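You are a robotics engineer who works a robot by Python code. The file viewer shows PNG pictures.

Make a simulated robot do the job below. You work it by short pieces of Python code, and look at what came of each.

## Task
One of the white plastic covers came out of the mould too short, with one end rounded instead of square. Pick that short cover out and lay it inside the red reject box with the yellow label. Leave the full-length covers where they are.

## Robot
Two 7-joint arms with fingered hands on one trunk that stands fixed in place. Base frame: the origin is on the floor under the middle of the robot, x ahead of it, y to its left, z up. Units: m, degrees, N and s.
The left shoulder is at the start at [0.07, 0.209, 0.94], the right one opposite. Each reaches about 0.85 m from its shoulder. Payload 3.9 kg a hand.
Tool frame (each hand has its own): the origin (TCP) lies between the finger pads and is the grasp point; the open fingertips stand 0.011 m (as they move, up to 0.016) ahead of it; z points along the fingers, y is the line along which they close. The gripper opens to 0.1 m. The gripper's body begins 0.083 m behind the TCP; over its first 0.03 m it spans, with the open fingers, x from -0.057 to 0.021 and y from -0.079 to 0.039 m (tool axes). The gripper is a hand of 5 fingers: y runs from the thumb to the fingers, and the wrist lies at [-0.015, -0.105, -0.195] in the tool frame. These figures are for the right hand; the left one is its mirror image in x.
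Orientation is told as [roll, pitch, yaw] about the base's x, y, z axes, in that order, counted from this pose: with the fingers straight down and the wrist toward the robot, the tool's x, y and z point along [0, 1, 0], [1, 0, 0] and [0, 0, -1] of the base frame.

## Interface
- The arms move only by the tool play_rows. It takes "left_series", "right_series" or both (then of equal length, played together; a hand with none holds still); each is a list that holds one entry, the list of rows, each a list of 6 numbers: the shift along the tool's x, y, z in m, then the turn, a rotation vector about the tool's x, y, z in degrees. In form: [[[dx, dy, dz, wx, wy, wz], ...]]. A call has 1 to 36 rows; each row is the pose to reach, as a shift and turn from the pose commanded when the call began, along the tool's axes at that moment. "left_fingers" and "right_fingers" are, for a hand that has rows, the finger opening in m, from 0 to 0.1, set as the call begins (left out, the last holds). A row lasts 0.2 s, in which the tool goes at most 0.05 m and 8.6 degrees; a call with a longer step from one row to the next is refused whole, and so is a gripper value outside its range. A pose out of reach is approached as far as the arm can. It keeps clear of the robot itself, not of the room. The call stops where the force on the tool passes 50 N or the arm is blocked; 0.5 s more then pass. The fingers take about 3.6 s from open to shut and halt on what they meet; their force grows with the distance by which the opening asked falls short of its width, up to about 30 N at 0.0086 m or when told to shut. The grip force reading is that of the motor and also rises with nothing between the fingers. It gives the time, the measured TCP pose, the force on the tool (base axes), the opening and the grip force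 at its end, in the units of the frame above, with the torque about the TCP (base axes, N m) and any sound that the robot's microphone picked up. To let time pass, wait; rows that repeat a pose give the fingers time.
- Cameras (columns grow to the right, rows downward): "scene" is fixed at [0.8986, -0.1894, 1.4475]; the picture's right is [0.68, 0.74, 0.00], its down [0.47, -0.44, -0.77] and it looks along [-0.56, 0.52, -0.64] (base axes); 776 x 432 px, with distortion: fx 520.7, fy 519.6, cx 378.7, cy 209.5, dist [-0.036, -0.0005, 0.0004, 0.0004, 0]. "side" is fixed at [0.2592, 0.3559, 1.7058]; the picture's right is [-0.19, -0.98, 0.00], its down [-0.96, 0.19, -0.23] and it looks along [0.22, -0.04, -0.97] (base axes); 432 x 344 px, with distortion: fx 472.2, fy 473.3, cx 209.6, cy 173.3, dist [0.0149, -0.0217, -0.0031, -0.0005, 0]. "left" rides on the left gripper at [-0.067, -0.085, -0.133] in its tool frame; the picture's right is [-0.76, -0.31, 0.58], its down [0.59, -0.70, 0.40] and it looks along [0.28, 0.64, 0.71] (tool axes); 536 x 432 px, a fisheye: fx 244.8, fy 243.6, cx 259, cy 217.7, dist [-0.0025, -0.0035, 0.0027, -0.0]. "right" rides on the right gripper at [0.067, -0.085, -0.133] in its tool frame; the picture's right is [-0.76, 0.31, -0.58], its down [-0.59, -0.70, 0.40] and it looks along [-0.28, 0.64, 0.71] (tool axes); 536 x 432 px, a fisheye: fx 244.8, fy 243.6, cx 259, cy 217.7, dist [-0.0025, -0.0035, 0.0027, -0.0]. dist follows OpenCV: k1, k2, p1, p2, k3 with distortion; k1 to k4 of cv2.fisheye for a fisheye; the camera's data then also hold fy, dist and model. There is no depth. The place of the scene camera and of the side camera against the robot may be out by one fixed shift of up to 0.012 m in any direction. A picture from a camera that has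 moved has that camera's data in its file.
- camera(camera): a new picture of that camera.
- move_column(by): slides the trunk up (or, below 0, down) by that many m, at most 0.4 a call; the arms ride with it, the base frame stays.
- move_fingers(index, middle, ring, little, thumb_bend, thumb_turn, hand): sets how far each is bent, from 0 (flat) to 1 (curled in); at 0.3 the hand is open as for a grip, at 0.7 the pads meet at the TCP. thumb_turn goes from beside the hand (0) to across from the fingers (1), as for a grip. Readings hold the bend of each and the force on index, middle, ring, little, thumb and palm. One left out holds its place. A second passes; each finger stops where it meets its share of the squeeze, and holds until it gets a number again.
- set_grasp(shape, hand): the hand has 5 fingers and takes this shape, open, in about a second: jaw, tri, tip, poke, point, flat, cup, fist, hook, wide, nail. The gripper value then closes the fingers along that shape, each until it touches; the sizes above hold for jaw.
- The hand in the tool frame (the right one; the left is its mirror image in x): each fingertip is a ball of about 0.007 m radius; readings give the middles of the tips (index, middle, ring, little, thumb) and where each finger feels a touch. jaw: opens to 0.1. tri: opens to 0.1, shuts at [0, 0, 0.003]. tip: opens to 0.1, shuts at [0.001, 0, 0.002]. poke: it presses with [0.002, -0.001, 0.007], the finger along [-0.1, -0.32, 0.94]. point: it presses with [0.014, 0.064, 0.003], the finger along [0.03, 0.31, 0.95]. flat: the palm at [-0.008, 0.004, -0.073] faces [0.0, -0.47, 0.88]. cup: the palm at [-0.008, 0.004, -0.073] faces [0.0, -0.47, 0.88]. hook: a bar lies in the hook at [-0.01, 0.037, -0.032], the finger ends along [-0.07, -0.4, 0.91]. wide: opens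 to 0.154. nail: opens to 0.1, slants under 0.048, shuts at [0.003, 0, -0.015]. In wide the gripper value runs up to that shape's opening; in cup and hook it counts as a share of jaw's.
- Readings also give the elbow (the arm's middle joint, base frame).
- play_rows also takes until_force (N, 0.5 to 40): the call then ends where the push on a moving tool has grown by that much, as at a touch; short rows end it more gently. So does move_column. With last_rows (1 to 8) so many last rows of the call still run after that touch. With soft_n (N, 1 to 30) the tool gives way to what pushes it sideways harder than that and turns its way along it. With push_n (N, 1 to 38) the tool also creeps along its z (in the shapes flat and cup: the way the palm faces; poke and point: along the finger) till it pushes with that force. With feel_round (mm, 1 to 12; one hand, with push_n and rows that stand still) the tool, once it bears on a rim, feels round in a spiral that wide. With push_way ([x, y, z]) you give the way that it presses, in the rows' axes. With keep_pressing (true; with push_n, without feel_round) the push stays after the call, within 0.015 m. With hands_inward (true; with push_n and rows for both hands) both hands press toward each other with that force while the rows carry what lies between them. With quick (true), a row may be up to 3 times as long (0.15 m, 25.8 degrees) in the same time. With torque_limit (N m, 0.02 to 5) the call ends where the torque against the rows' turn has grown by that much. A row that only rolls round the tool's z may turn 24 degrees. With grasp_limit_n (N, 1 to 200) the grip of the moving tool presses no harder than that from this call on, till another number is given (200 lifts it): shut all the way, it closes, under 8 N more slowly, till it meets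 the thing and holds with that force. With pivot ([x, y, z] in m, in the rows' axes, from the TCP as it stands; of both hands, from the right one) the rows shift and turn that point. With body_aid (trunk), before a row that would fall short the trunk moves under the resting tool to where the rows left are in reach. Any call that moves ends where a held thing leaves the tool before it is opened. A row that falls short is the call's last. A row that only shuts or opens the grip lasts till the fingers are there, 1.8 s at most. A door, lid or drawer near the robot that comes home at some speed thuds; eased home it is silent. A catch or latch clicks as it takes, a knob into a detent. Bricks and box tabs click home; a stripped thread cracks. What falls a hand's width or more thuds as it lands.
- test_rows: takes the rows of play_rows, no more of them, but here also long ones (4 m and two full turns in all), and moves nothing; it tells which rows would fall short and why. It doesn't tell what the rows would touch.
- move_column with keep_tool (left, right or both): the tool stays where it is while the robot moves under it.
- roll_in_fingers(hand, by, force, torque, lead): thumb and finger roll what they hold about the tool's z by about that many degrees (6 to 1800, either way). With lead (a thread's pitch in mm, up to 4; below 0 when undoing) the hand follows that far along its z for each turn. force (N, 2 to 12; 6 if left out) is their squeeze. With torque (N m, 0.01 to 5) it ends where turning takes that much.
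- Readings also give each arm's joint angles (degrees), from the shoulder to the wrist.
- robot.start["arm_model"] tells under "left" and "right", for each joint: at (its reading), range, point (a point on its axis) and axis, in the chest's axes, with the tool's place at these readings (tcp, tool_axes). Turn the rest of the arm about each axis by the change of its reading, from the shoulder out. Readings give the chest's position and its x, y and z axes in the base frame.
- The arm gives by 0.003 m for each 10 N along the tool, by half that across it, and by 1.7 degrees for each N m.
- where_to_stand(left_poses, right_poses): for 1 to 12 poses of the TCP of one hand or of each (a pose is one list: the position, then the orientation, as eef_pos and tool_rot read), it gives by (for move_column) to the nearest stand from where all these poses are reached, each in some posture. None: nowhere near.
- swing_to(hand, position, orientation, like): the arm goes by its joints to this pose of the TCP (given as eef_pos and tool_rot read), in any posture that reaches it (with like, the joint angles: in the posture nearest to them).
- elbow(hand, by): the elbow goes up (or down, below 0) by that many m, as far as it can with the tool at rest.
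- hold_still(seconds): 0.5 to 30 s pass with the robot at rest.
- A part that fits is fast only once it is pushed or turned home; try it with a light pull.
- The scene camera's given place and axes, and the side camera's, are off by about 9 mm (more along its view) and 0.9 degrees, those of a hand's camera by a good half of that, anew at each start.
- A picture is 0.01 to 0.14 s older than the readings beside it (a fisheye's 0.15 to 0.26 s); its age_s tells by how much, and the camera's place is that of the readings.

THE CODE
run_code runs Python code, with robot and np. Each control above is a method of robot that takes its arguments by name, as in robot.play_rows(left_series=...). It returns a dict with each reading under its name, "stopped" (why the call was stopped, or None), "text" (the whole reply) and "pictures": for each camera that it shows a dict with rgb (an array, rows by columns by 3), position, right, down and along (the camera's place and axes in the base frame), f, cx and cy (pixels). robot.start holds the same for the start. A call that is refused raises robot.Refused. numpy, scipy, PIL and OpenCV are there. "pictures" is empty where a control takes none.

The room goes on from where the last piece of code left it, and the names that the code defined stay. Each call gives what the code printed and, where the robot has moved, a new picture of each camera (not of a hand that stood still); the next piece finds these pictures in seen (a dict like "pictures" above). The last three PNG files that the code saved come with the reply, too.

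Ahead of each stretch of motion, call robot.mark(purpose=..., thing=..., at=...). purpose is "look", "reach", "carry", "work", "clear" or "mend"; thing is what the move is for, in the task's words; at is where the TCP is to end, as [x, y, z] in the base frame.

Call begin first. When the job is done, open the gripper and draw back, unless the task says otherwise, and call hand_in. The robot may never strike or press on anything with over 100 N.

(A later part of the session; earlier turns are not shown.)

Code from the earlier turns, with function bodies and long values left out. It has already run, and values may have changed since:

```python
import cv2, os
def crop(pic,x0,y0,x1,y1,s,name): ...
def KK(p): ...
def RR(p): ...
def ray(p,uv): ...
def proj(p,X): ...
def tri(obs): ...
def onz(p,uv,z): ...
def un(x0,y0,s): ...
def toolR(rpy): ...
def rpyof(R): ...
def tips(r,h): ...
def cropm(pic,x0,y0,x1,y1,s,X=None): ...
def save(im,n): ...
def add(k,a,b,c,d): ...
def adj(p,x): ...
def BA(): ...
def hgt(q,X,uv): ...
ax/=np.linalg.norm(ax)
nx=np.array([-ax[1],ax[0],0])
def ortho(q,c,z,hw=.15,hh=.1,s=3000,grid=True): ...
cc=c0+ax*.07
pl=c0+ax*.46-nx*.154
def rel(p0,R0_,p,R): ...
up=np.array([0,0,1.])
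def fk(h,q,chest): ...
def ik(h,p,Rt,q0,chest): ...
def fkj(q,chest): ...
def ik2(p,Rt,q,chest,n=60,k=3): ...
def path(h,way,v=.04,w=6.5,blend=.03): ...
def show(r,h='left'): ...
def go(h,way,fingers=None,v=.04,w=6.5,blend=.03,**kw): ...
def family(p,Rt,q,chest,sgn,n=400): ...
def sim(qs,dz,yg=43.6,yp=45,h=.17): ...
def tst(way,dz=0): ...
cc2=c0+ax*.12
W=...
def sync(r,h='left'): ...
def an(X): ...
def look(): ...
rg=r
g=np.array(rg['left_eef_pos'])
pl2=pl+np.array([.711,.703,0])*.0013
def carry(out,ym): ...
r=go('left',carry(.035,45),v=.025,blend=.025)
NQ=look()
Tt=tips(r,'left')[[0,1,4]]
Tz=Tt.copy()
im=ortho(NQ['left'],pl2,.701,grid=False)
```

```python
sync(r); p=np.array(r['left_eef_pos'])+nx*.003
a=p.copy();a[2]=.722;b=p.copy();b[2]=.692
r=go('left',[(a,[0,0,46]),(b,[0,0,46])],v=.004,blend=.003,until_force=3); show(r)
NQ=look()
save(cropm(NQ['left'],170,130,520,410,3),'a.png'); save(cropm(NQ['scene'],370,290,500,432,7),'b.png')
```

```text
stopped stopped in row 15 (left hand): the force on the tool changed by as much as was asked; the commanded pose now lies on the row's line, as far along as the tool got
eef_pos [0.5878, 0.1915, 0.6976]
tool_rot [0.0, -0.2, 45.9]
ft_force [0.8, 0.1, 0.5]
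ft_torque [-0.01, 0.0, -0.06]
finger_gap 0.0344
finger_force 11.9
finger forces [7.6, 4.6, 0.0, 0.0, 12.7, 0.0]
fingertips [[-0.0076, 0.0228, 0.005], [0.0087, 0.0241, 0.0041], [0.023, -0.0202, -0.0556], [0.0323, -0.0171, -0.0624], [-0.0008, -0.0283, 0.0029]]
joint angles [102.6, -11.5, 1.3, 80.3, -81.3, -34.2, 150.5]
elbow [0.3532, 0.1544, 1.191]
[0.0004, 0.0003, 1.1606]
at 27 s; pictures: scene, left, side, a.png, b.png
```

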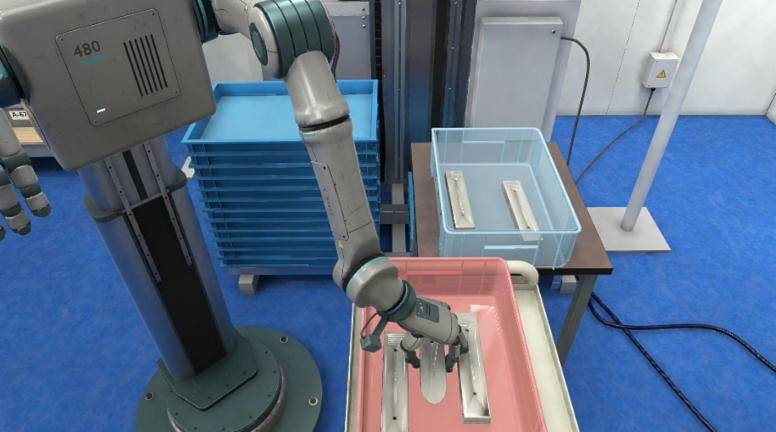

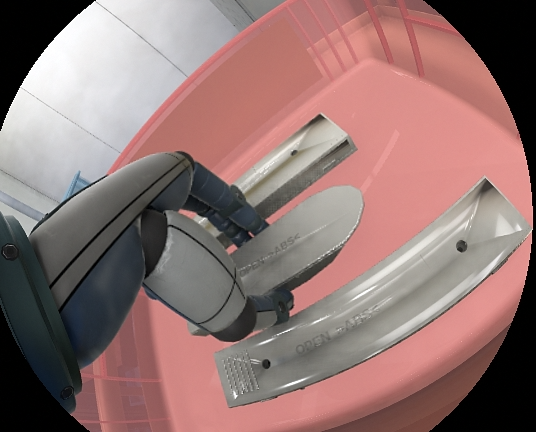

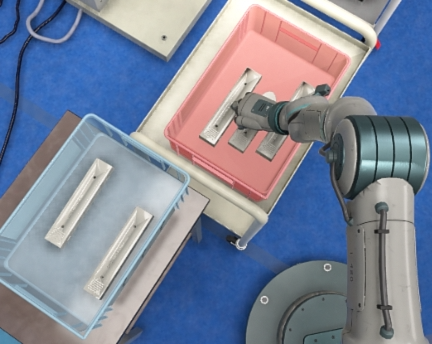

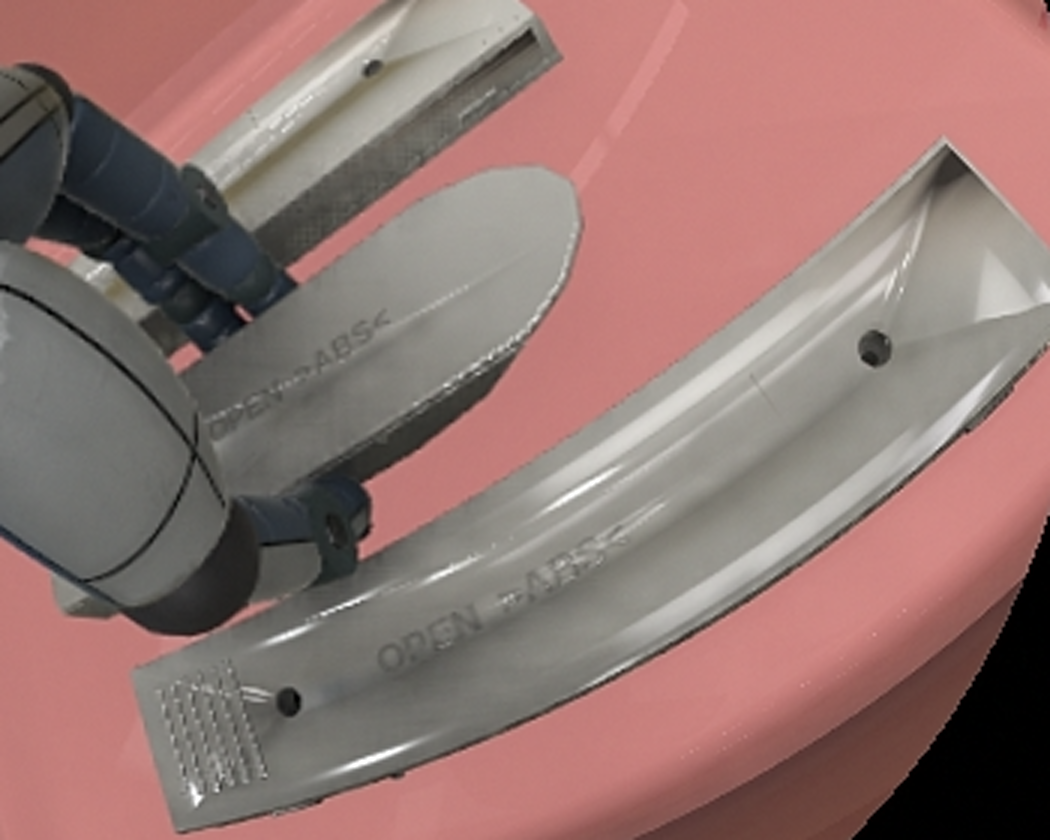

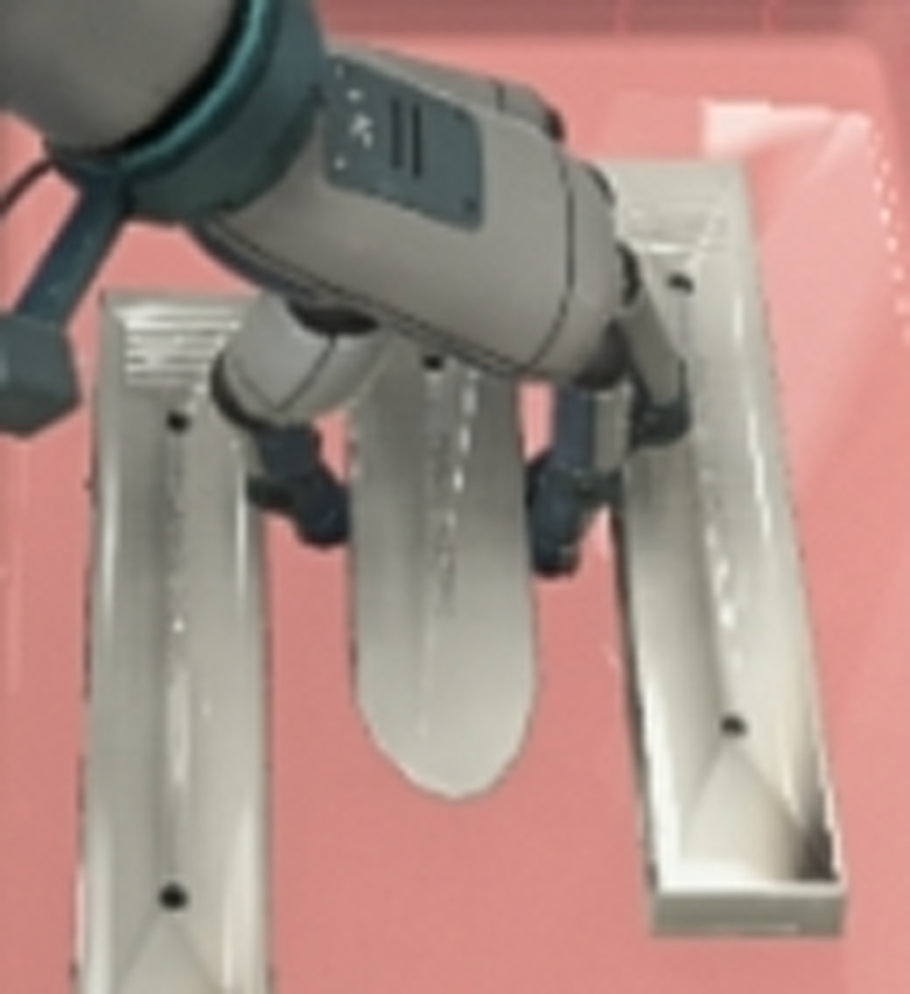

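```python
sync(r); p=np.array(r['left_eef_pos']); e=p+up*.17
rows,_=path('left',[(e,[0,0,45.9])],v=.02)
t=robot.test_rows(left_series=[rows])['text'].split('\n')[0]; print(t)
robot.mark(purpose='clear',thing='short cover',at=[float(x) for x in e])
r=robot.play_rows(left_series=[[[0,0,0,0,0,0]]],left_fingers=.045); show(r)
if 'every row' in t and max(r['left_finger forces'])<1:
    r=go('left',[(e,[0,0,45.9])],v=.02); show(r)
```

```text
every row is in reach
stopped None
eef_pos [0.5879, 0.1916, 0.6978]
tool_rot [0.0, -0.2, 45.9]
ft_force [-0.7, 0.5, 0.5]
ft_torque [-0.01, -0.01, -0.01]
finger_gap 0.0444
finger_force 0.0
finger forces [0.0, 0.2, 0.0, 0.1, 0.3, 0.1]
fingertips [[-0.0079, 0.0277, 0.0044], [0.0093, 0.0289, 0.0035], [0.0223, -0.0198, -0.0546], [0.0323, -0.0171, -0.0624], [-0.0003, -0.034, 0.003]]
joint angles [102.6, -11.6, 1.3, 80.3, -81.3, -34.3, 150.6]
elbow [0.3506, 0.1499, 1.1931]
[0.0003, 0.0004, 1.1607]
stopped None
eef_pos [0.5897, 0.191, 0.8673]
tool_rot [-0.1, 0.1, 45.7]
ft_force [-0.2, -0.9, 0.2]
ft_torque [0.03, -0.02, 0.0]
finger_gap 0.0437
finger_force 0.3
finger forces [0.0, 0.1, 0.0, 0.1, 0.1, 0.0]
fingertips [[-0.0076, 0.0285, 0.0038], [0.0076, 0.03, 0.0044], [0.0241, -0.0157, -0.0419], [0.0337, -0.0158, -0.0487], [-0.0015, -0.0318, 0.0031]]
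joint angles [131.4, -3.8, 10.2, 98.6, -67.4, -40.8, 132.6]
elbow [0.3052, 0.1852, 1.3288]
[0.0004, 0.0004, 1.1603]
at 32 s; pictures: scene, left, side
```

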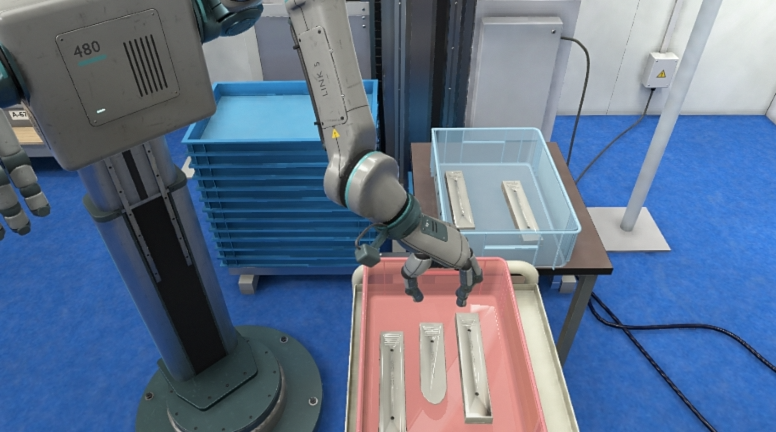

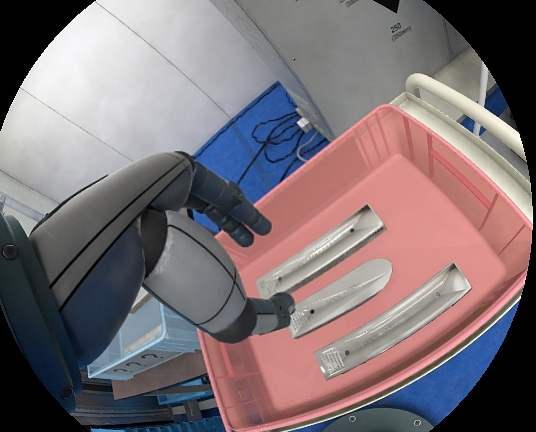

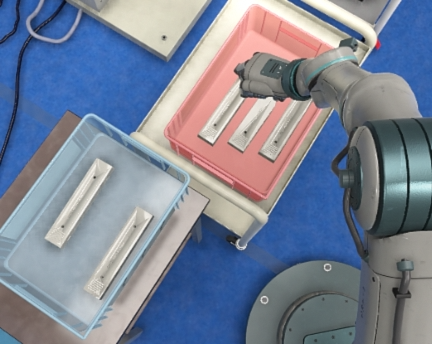

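```python
NQ=look()
def outl(q,c,z,pre):
    im=ortho(q,c,z,grid=False)
    for n in pre:
        X=np.array([W[n+'_c%d'%i] for i in (1,2,3,4)])
        cv2.polylines(im,[np.c_[450+(X-c)@ax*3000,300-(X-c)@nx*3000].astype(np.int32)],True,(0,0,255),1)
    return im
save(outl(NQ['side'],cc,.7193,['near','far']),'a.png')
save(outl(NQ['left'],pl2+ax*.01,.701,['rn','rf']),'b.png')
```

```text
at 32 s; pictures: a.png, b.png
```

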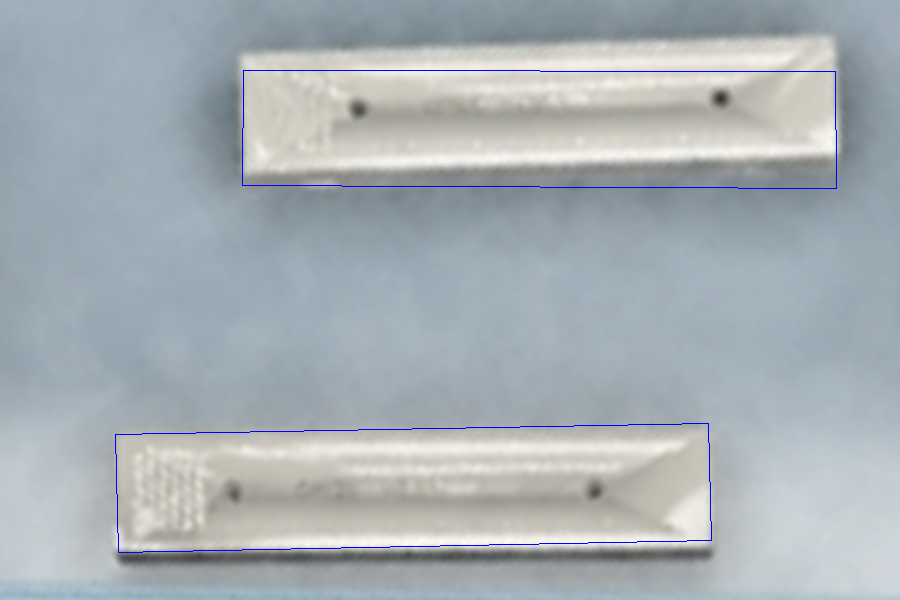

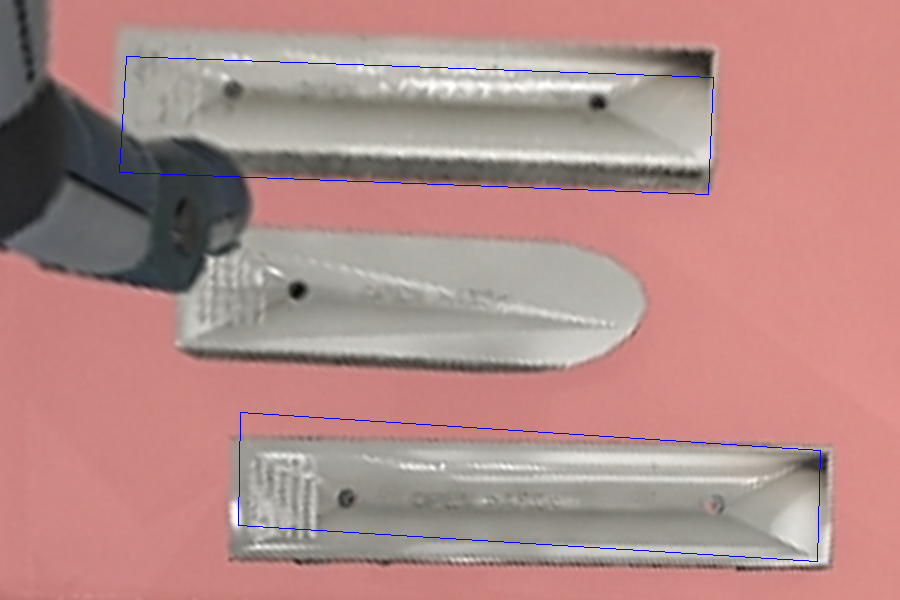

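Request:
hand_in()

```text
Handed in.
```

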